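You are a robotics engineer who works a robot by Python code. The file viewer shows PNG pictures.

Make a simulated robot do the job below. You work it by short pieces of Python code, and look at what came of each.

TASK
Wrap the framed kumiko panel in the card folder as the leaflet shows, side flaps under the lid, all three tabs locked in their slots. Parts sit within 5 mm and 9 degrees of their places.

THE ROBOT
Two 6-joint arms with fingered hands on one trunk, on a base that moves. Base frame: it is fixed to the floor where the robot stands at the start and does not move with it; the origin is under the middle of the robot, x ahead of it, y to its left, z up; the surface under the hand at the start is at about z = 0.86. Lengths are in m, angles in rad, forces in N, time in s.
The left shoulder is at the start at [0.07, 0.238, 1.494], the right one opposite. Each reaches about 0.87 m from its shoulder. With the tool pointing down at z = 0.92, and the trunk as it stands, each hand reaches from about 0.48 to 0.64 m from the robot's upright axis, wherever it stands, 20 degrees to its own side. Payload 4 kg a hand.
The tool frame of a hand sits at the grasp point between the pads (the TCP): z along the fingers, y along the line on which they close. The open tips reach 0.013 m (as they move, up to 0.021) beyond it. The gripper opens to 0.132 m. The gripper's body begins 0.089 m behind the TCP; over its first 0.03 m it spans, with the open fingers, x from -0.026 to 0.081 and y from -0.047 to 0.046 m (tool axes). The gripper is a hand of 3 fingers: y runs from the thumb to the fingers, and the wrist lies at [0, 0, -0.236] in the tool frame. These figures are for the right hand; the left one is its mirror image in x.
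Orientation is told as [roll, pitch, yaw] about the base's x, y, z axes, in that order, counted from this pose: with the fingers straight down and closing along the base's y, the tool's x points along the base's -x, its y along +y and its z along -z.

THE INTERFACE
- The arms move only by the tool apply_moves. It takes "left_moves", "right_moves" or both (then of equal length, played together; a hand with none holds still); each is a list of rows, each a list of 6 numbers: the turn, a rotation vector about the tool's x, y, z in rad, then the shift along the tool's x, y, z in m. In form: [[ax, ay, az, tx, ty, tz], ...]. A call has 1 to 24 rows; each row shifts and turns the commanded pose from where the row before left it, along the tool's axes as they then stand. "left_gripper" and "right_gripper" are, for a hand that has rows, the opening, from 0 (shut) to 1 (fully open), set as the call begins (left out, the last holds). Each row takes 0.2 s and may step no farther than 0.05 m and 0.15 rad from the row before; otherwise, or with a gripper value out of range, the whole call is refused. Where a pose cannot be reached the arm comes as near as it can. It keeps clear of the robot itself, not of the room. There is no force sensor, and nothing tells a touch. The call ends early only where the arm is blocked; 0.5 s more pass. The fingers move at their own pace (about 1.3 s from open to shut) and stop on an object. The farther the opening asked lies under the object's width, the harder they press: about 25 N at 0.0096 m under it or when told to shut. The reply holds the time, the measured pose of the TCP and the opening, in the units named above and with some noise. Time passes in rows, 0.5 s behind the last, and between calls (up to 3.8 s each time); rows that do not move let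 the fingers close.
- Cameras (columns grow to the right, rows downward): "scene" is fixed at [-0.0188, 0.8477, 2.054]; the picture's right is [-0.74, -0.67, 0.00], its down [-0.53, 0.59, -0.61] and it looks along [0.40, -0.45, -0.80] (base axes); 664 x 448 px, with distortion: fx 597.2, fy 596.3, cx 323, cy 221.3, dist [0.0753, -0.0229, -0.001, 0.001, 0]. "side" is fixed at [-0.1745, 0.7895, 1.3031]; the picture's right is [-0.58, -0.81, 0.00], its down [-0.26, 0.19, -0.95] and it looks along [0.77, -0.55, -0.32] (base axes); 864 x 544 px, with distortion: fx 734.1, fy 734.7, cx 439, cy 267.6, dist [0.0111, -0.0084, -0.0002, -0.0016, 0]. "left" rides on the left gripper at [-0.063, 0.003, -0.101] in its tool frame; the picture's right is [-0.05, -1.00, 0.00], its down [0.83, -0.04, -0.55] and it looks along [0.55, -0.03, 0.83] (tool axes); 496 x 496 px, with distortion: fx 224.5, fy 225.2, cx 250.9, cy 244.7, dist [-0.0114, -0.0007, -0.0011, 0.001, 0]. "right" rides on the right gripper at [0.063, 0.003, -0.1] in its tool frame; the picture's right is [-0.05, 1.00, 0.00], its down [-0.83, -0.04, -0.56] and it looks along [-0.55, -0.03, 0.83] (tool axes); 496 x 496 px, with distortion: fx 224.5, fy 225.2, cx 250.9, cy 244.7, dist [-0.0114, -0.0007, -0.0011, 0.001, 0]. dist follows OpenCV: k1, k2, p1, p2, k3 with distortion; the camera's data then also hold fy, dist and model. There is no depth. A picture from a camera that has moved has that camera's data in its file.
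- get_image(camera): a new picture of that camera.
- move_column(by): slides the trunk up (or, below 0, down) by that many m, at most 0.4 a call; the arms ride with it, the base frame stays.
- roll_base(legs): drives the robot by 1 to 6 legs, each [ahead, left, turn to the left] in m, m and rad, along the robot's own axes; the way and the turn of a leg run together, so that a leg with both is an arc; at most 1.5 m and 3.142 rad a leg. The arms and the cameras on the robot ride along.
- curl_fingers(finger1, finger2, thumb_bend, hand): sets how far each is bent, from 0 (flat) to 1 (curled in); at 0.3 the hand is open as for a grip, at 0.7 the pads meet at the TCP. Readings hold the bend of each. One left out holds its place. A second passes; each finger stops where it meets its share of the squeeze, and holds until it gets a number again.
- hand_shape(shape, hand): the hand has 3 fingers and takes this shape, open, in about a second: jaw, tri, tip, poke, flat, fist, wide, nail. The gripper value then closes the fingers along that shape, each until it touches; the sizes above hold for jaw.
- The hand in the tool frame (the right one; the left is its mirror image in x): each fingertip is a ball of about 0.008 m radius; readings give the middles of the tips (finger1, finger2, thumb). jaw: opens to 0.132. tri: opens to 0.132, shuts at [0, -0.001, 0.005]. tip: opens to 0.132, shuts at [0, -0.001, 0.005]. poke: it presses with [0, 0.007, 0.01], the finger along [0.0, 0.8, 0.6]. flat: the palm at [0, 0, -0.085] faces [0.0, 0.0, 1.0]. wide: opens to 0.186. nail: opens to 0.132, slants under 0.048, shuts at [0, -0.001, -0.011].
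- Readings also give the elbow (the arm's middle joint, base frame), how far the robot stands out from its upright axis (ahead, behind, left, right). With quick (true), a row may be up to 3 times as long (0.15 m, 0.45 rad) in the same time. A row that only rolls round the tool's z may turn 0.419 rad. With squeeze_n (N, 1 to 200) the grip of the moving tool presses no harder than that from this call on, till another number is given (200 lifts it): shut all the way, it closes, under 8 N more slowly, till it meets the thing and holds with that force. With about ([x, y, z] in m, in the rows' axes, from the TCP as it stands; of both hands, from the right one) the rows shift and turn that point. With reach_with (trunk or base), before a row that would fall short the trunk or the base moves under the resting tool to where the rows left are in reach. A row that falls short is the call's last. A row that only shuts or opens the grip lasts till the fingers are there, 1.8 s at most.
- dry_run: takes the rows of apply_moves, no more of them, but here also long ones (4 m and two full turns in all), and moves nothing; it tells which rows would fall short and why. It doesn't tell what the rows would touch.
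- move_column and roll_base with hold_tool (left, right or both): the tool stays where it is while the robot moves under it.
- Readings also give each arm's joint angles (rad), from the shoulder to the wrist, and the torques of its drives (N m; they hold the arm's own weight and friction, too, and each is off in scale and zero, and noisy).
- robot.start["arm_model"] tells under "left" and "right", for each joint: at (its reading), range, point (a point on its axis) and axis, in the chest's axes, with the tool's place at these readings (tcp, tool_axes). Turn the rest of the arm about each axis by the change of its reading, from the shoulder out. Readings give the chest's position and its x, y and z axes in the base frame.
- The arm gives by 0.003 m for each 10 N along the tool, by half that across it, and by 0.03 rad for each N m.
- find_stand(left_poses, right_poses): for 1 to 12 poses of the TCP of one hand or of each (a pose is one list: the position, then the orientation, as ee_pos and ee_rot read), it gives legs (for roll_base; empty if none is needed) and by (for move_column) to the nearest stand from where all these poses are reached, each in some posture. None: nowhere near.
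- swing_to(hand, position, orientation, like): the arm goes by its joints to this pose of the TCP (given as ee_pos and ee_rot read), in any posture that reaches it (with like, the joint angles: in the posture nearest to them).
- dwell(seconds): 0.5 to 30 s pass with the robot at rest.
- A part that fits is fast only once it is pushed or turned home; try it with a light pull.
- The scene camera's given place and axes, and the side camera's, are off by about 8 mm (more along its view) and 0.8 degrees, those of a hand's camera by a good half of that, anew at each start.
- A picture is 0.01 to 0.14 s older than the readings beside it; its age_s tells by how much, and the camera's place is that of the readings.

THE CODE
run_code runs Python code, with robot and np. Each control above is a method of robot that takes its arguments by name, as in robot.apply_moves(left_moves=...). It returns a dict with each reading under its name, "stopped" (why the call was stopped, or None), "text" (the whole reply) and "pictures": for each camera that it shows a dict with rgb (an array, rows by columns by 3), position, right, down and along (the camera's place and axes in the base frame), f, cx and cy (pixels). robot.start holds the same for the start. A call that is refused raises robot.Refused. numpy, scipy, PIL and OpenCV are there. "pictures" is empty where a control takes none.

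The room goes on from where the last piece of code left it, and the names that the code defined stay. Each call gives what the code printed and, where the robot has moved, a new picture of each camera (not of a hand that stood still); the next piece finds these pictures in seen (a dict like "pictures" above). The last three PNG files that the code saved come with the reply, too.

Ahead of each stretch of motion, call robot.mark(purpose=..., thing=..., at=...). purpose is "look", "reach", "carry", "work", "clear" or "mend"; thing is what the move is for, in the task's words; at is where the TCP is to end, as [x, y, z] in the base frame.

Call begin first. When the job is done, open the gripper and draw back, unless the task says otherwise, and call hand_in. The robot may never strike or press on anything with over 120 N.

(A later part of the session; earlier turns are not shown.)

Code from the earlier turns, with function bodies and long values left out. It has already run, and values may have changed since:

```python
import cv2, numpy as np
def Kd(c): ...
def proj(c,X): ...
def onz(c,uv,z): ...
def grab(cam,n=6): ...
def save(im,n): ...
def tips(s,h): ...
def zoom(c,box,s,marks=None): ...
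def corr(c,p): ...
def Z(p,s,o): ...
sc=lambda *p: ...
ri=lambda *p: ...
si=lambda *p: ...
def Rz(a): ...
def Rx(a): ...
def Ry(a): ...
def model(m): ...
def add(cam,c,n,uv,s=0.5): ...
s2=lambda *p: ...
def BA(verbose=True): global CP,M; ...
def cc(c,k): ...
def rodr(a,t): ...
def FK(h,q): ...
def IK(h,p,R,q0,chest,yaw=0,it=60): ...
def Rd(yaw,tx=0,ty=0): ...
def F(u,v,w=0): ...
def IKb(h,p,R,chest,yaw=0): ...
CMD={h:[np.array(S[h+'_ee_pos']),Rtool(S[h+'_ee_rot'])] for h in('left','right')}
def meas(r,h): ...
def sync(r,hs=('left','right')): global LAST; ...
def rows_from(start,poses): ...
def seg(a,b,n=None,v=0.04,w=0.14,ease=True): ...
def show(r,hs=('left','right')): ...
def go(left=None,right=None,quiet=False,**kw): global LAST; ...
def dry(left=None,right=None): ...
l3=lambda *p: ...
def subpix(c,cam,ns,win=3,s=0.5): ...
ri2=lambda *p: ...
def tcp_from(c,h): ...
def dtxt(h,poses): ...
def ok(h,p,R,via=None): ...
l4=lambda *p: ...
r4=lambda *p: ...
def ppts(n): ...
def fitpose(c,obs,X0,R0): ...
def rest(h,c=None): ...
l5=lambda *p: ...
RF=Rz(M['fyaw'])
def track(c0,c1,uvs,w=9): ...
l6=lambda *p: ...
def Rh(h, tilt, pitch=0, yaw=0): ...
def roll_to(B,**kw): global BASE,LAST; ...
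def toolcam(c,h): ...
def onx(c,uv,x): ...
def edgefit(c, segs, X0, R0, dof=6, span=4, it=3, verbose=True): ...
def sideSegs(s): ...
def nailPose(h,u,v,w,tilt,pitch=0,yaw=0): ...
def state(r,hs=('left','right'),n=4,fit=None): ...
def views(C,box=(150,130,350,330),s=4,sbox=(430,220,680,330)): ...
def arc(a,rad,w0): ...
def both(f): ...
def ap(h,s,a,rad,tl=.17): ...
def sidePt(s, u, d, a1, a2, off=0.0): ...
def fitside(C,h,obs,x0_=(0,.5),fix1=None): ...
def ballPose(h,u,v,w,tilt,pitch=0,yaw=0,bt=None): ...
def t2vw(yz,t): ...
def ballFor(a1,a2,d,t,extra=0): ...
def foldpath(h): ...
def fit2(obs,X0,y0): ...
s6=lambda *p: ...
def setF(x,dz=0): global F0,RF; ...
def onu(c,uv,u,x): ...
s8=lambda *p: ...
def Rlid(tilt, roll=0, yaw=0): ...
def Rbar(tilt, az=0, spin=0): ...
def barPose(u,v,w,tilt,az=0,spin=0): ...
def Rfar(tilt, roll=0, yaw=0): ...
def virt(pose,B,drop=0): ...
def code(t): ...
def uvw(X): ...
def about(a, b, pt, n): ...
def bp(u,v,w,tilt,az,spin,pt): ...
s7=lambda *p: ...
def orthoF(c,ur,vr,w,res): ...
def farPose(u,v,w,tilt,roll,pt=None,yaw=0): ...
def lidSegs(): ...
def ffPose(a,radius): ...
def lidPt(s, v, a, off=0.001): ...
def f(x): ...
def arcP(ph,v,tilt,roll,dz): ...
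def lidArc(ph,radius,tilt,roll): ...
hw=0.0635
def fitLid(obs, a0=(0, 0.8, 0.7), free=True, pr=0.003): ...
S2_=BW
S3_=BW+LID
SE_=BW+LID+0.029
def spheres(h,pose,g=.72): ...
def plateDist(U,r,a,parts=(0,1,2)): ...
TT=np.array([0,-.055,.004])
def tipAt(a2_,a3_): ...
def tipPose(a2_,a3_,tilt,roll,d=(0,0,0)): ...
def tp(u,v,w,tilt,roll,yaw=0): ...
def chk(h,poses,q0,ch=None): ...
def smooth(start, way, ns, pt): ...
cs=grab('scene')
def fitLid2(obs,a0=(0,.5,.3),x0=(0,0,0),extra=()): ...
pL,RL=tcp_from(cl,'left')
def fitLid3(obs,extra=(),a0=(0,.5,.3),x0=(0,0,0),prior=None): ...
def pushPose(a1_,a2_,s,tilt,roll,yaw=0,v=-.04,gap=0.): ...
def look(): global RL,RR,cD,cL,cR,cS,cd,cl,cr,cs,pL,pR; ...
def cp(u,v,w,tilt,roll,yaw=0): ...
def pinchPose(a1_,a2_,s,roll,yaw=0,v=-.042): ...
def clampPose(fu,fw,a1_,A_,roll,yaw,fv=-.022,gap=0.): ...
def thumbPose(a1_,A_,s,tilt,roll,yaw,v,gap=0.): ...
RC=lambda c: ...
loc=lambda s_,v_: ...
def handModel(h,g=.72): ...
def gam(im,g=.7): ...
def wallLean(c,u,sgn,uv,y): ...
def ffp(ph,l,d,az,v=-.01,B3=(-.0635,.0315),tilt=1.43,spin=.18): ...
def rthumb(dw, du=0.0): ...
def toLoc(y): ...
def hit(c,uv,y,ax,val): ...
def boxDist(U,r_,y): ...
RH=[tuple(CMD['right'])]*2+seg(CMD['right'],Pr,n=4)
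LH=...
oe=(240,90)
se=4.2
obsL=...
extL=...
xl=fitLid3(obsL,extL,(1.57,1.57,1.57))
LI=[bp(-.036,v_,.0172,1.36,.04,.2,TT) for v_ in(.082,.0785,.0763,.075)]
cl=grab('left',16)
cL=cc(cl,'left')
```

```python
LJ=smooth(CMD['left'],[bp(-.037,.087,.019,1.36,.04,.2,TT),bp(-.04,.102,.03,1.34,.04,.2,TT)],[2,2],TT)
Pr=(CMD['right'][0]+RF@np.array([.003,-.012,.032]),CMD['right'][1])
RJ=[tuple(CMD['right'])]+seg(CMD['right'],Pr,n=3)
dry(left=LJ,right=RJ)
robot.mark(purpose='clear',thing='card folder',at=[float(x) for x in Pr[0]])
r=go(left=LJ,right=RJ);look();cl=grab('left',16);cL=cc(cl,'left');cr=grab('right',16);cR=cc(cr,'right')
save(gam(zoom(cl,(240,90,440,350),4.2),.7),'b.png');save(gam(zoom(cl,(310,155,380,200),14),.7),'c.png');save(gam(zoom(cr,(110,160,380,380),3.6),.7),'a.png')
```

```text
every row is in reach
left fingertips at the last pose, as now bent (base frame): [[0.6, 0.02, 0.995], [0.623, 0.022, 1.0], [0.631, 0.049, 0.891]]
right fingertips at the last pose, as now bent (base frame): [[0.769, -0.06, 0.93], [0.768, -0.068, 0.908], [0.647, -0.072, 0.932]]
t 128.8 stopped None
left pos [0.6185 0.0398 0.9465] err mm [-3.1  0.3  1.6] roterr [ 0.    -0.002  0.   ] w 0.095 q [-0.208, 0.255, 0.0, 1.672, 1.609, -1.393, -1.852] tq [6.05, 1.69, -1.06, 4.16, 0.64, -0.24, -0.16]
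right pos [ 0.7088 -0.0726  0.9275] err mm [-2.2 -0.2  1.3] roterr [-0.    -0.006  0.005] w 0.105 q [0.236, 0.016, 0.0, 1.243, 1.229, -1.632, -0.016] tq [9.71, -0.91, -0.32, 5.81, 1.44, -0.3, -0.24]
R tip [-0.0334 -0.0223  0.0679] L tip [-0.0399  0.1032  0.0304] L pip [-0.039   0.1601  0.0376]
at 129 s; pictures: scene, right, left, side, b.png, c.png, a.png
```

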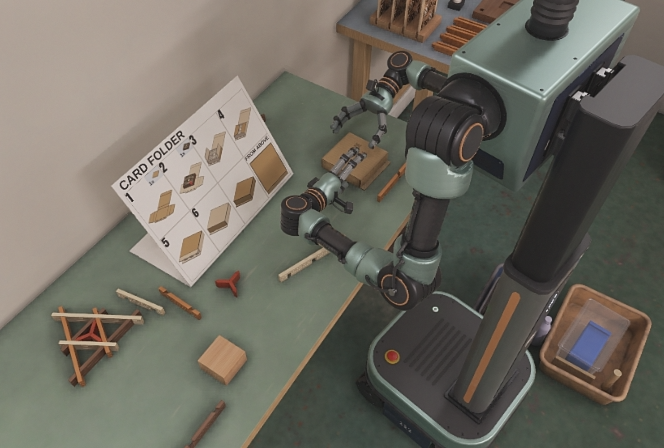

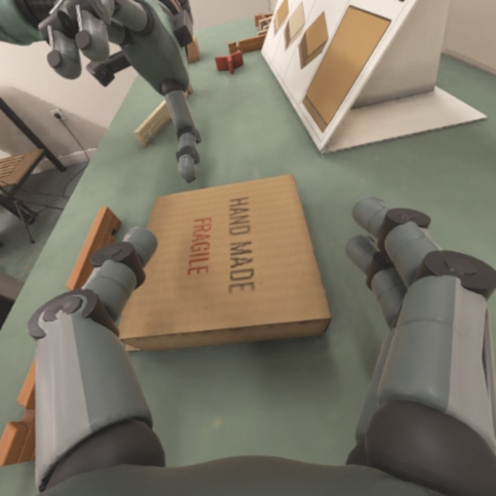

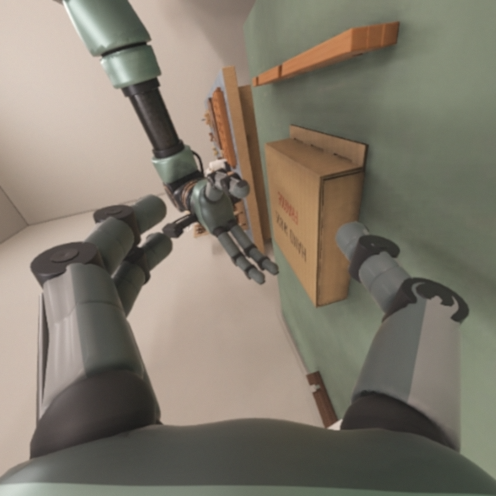

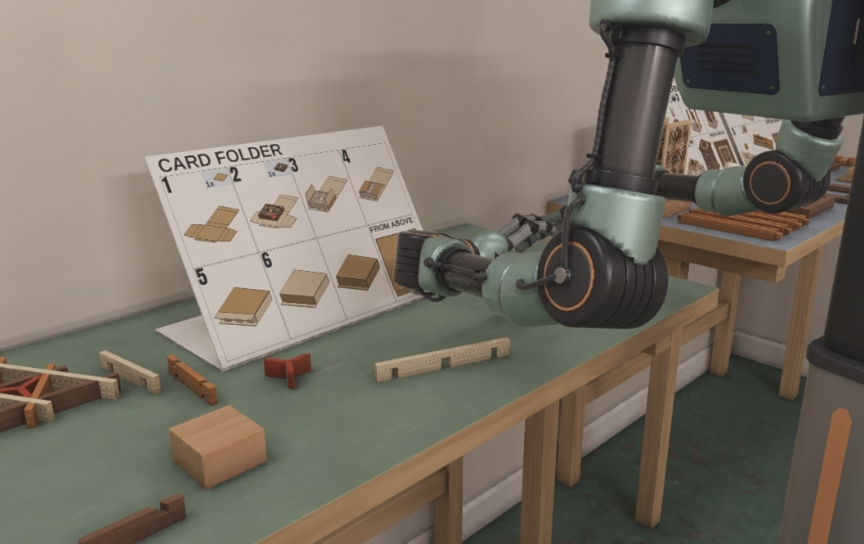

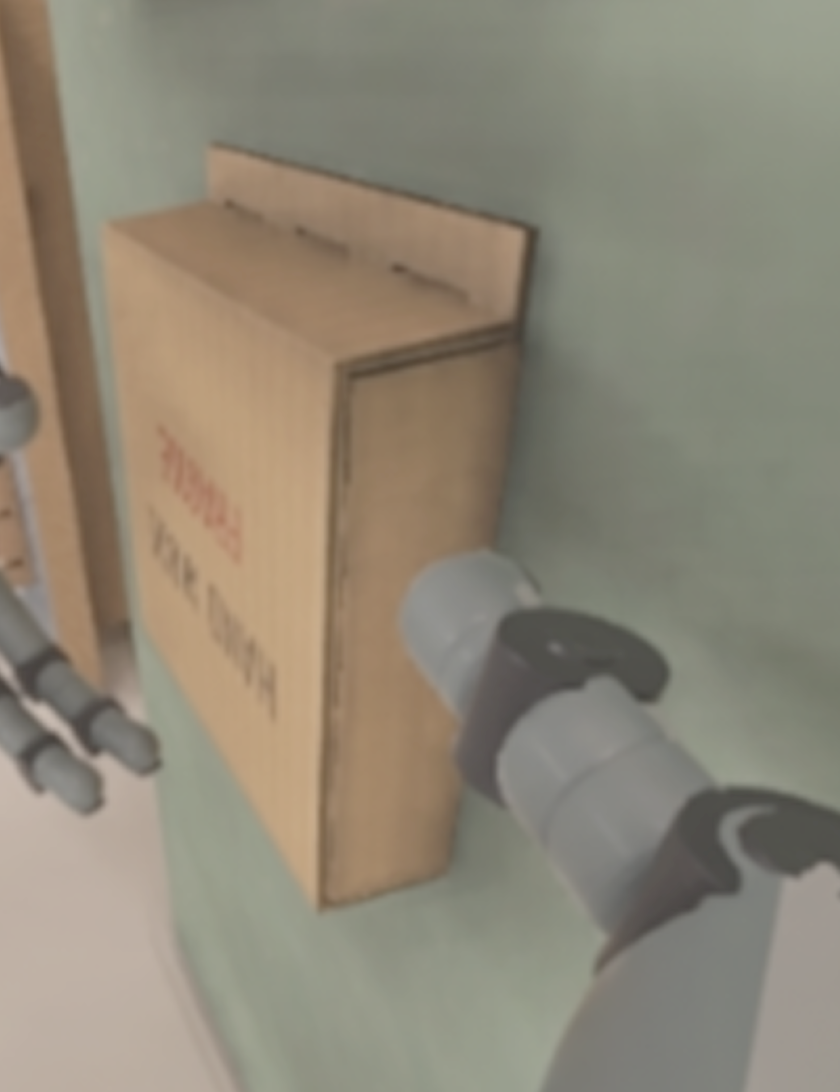

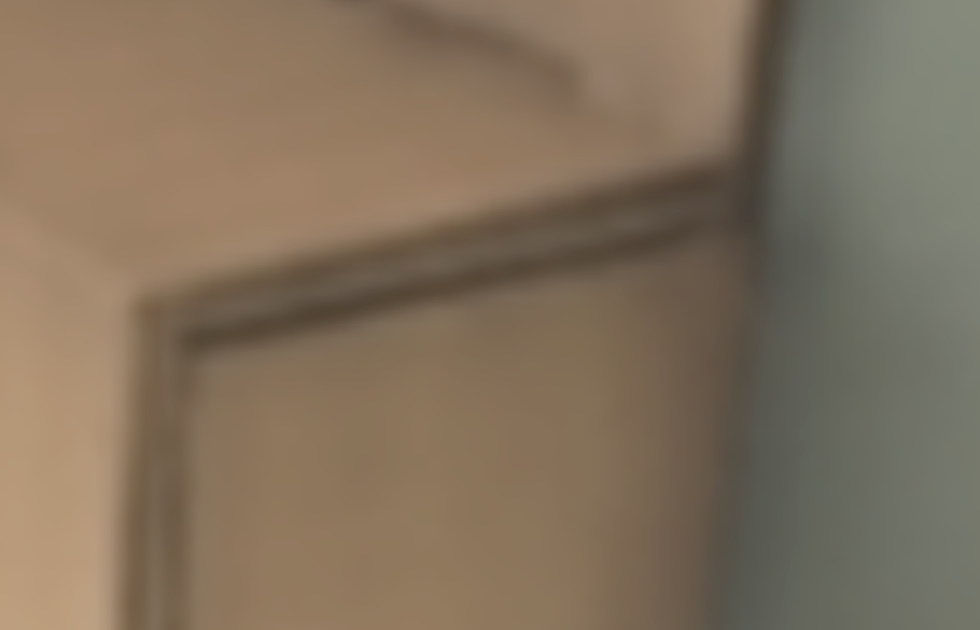

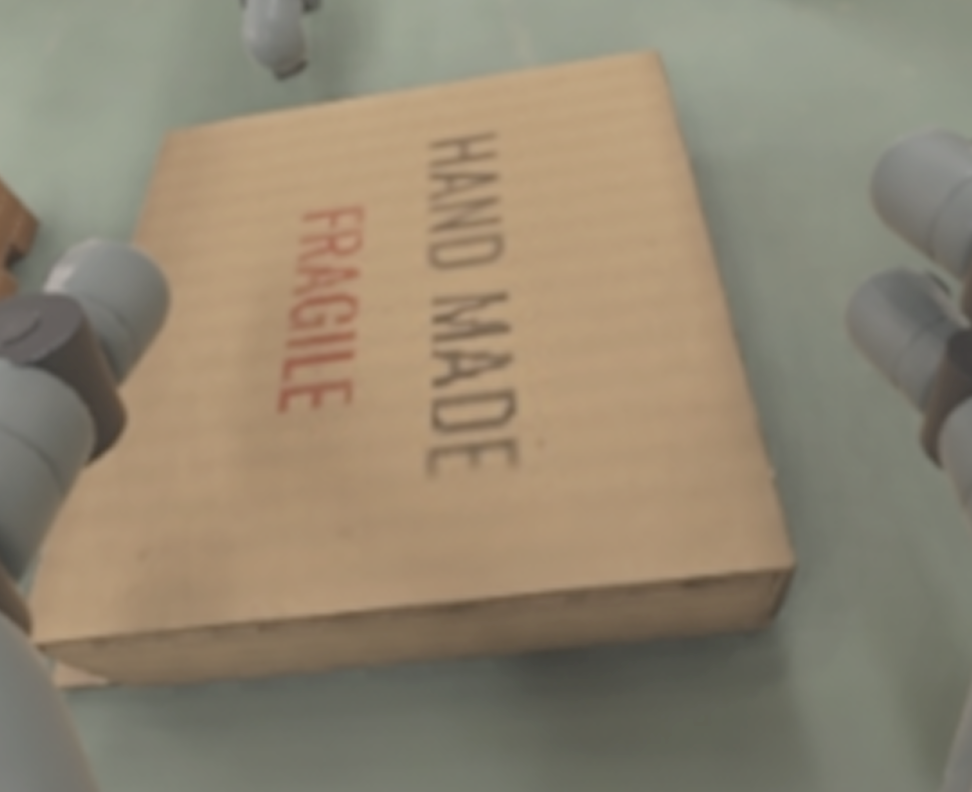

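```python
Lz=bp(-.06,.15,.16,1.15,.05,.2,TT);Rz_=cp(.005,-.12,.2,.05,1.05,-.07)
LK=about(CMD['left'],Lz,TT,6);RK=seg(CMD['right'],Rz_,n=6)
t_=robot.dry_run(left_moves=rows_from(CMD['left'],LK),right_moves=rows_from(CMD['right'],RK))['text'];print(t_)
if t_.startswith('every'):
    robot.mark(purpose='clear',thing='card folder',at=[float(x) for x in Rz_[0]])
    r=go(left=LK,right=RK,left_gripper=.85,right_gripper=1.);look()
    cd=grab('side',16);cs=grab('scene',16)
    save(gam(zoom(cd,(475,245,615,325),7),.7),'a.png');save(gam(zoom(cs,(305,115,415,210),8),.8),'b.png');save(np.hstack([robot.start['pictures']['scene']['rgb'],cs['rgb']]),'c.png')
```

```text
every row is in reach
left fingertips at the last pose, as now bent (base frame): [[0.576, 0.046, 1.118], [0.599, 0.047, 1.123], [0.605, 0.095, 1.021]]
right fingertips at the last pose, as now bent (base frame): [[0.762, -0.156, 1.07], [0.763, -0.168, 1.049], [0.64, -0.17, 1.066]]
t 130.5 stopped None
left pos [0.5962 0.074  1.0745] err mm [-0.7 -0.6  2.1] roterr [-0.     0.004 -0.003] w 0.1123 q [-0.323, 0.716, 0.0, 2.227, 1.691, -1.138, -1.351] tq [4.77, 5.32, -1.1, 3.17, 0.5, 0.34, -0.17]
right pos [ 0.7039 -0.1702  1.0638] err mm [-0.8 -0.4 -0.3] roterr [-0.003 -0.001  0.002] w 0.1316 q [0.248, 0.297, 0.0, 1.745, 1.408, -1.798, 0.405] tq [9.25, 1.74, -0.68, 4.95, 1.35, 0.26, -0.24]
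R tip [-0.0512 -0.1176  0.2037] L tip [-0.0599  0.1486  0.162 ] L pip [-0.0605  0.2032  0.1794]
at 130 s; pictures: scene, right, left, side, a.png, b.png, c.png
```

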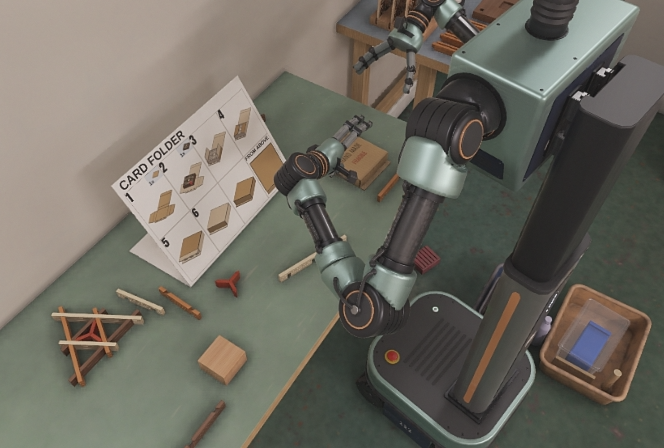

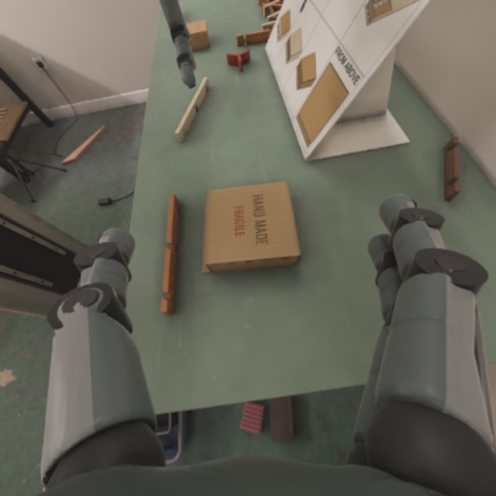

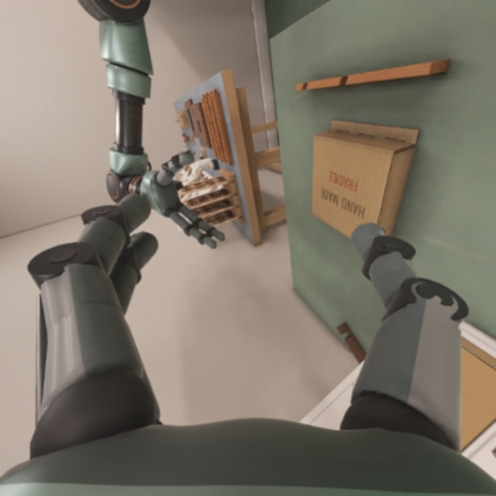

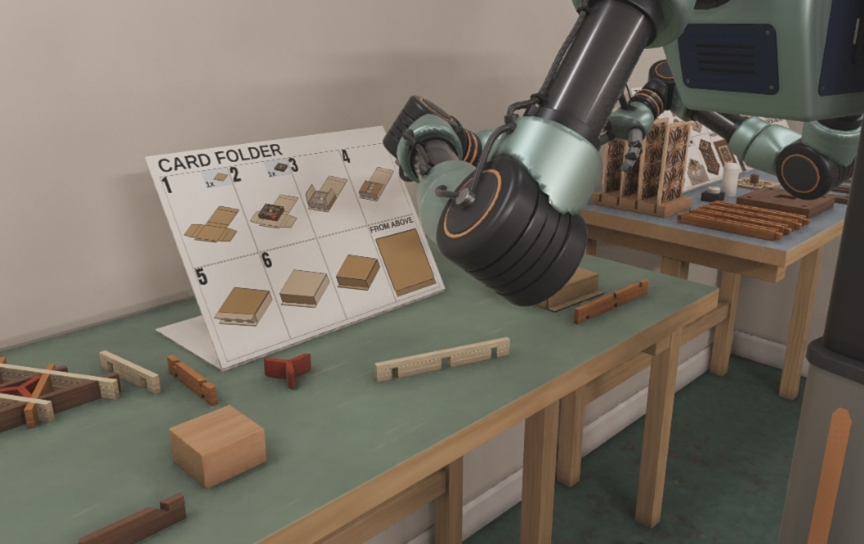

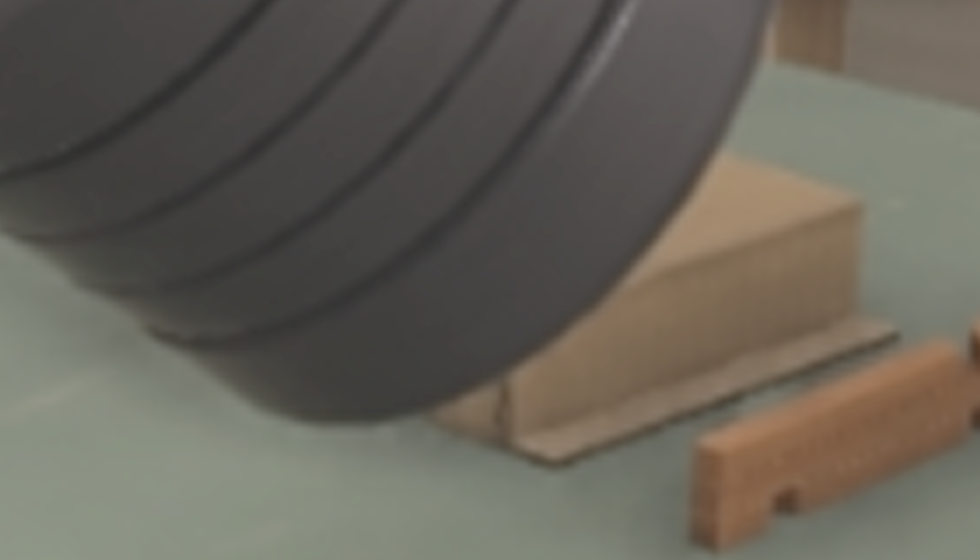

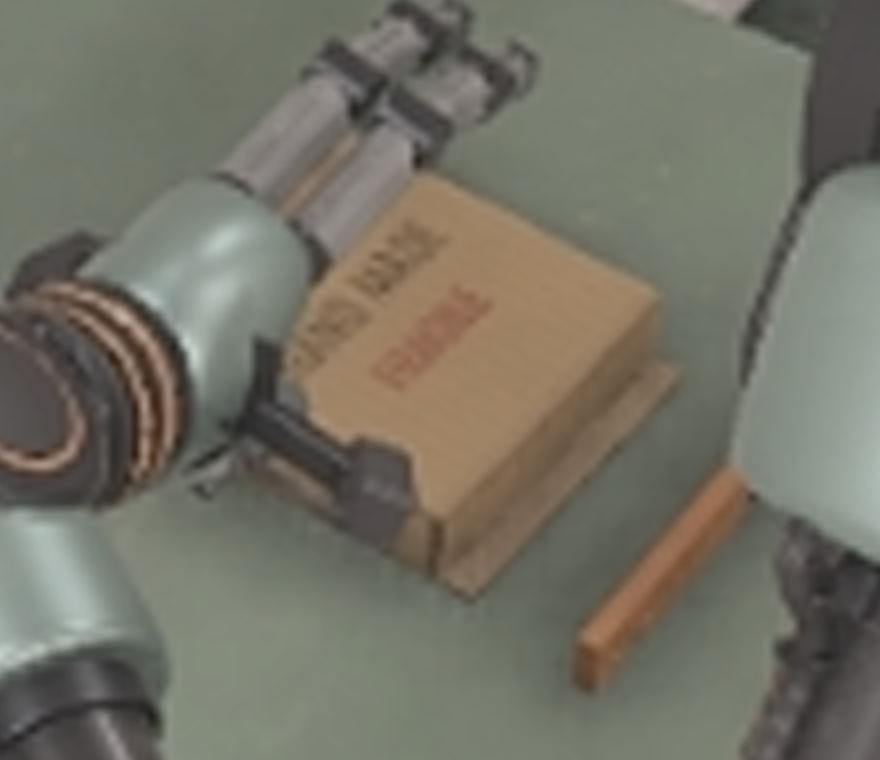

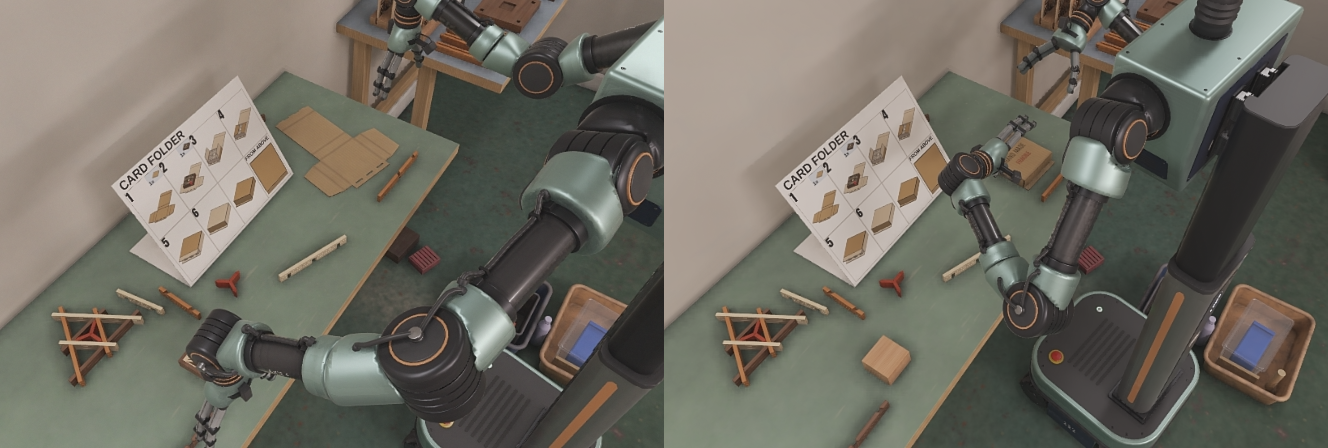

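```python
cr=grab('right',16);cR=cc(cr,'right');cl=grab('left',16)
save(gam(zoom(cr,(190,170,310,285),8),.7),'a.png');save(gam(zoom(cl,(300,105,430,245),7),.7),'b.png')
c0=cc(robot.start['pictures']['scene'],'scene')
a,b=onz(c0,np.array([356.,187.]),M['zt'])[0],onz(c0,np.array([387.5,162.5]),M['zt'])[0]
print('now yaw deg',np.degrees(M['fyaw'])-2.0, 'now centre',F(-.0036,.002,0))
save(zoom(robot.start['pictures']['scene'],(270,95,420,210),6,[proj(c0,F(*(Rz(-.035)@np.array([u,v,0])+[-.0036,.002,0]))) for u in(-.077,.0635) for v in(-hw,hw)]),'c.png')
```

```text
now yaw deg 5.251506584003188 now centre [ 0.6804 -0.0455  0.8616]
at 130 s; pictures: a.png, b.png, c.png
```

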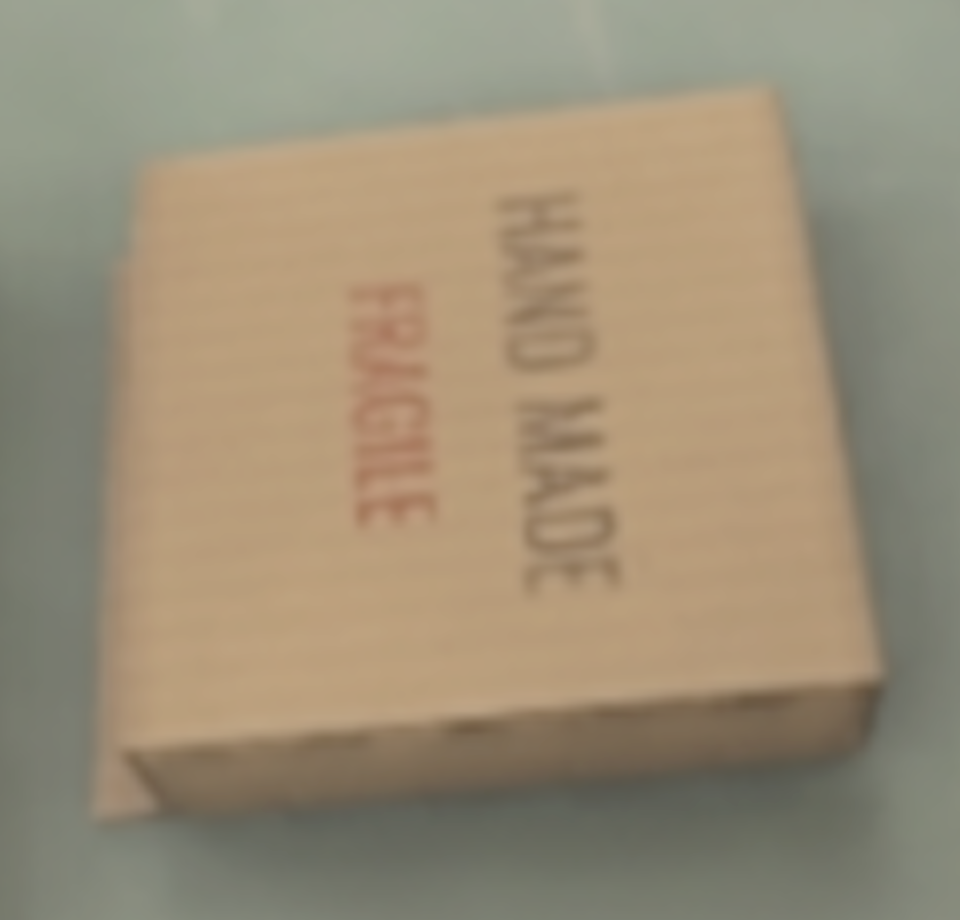

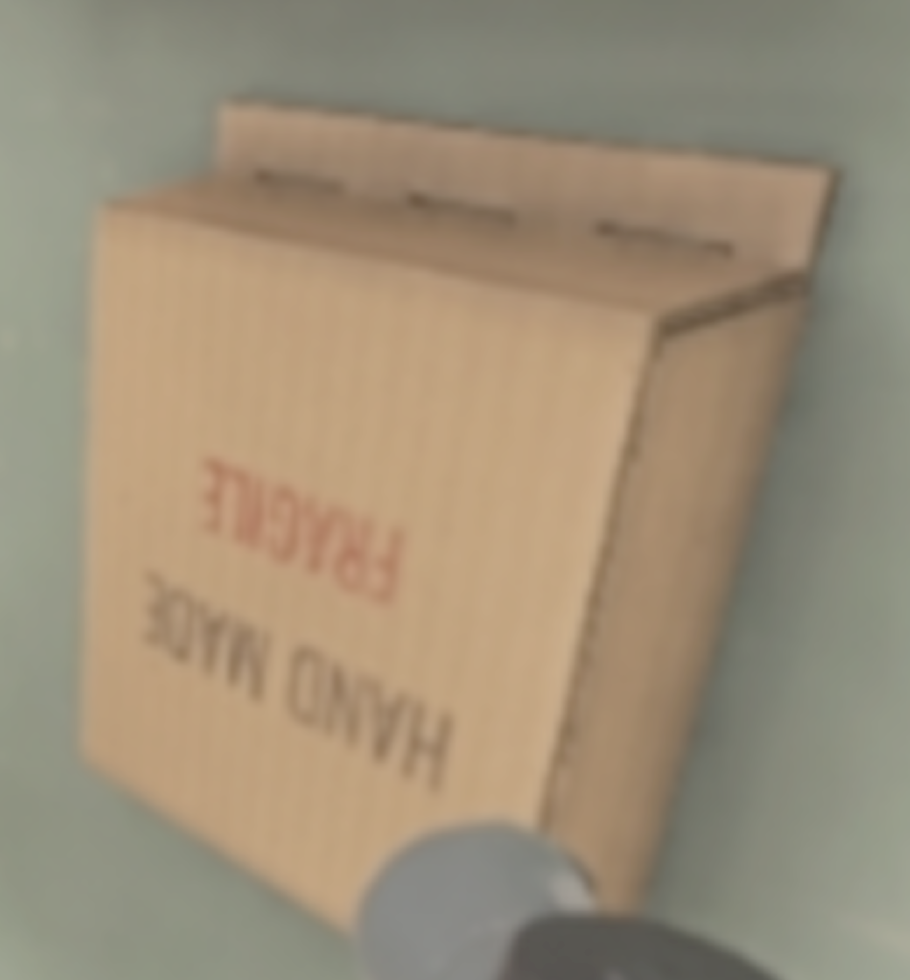

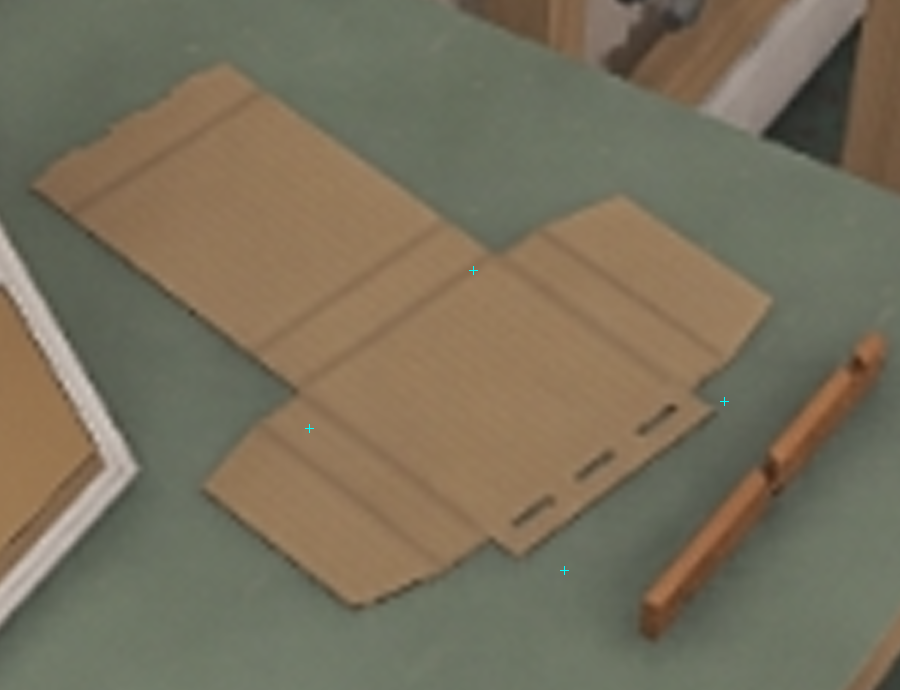

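Request:
hand_in()

```text
Handed in.
```

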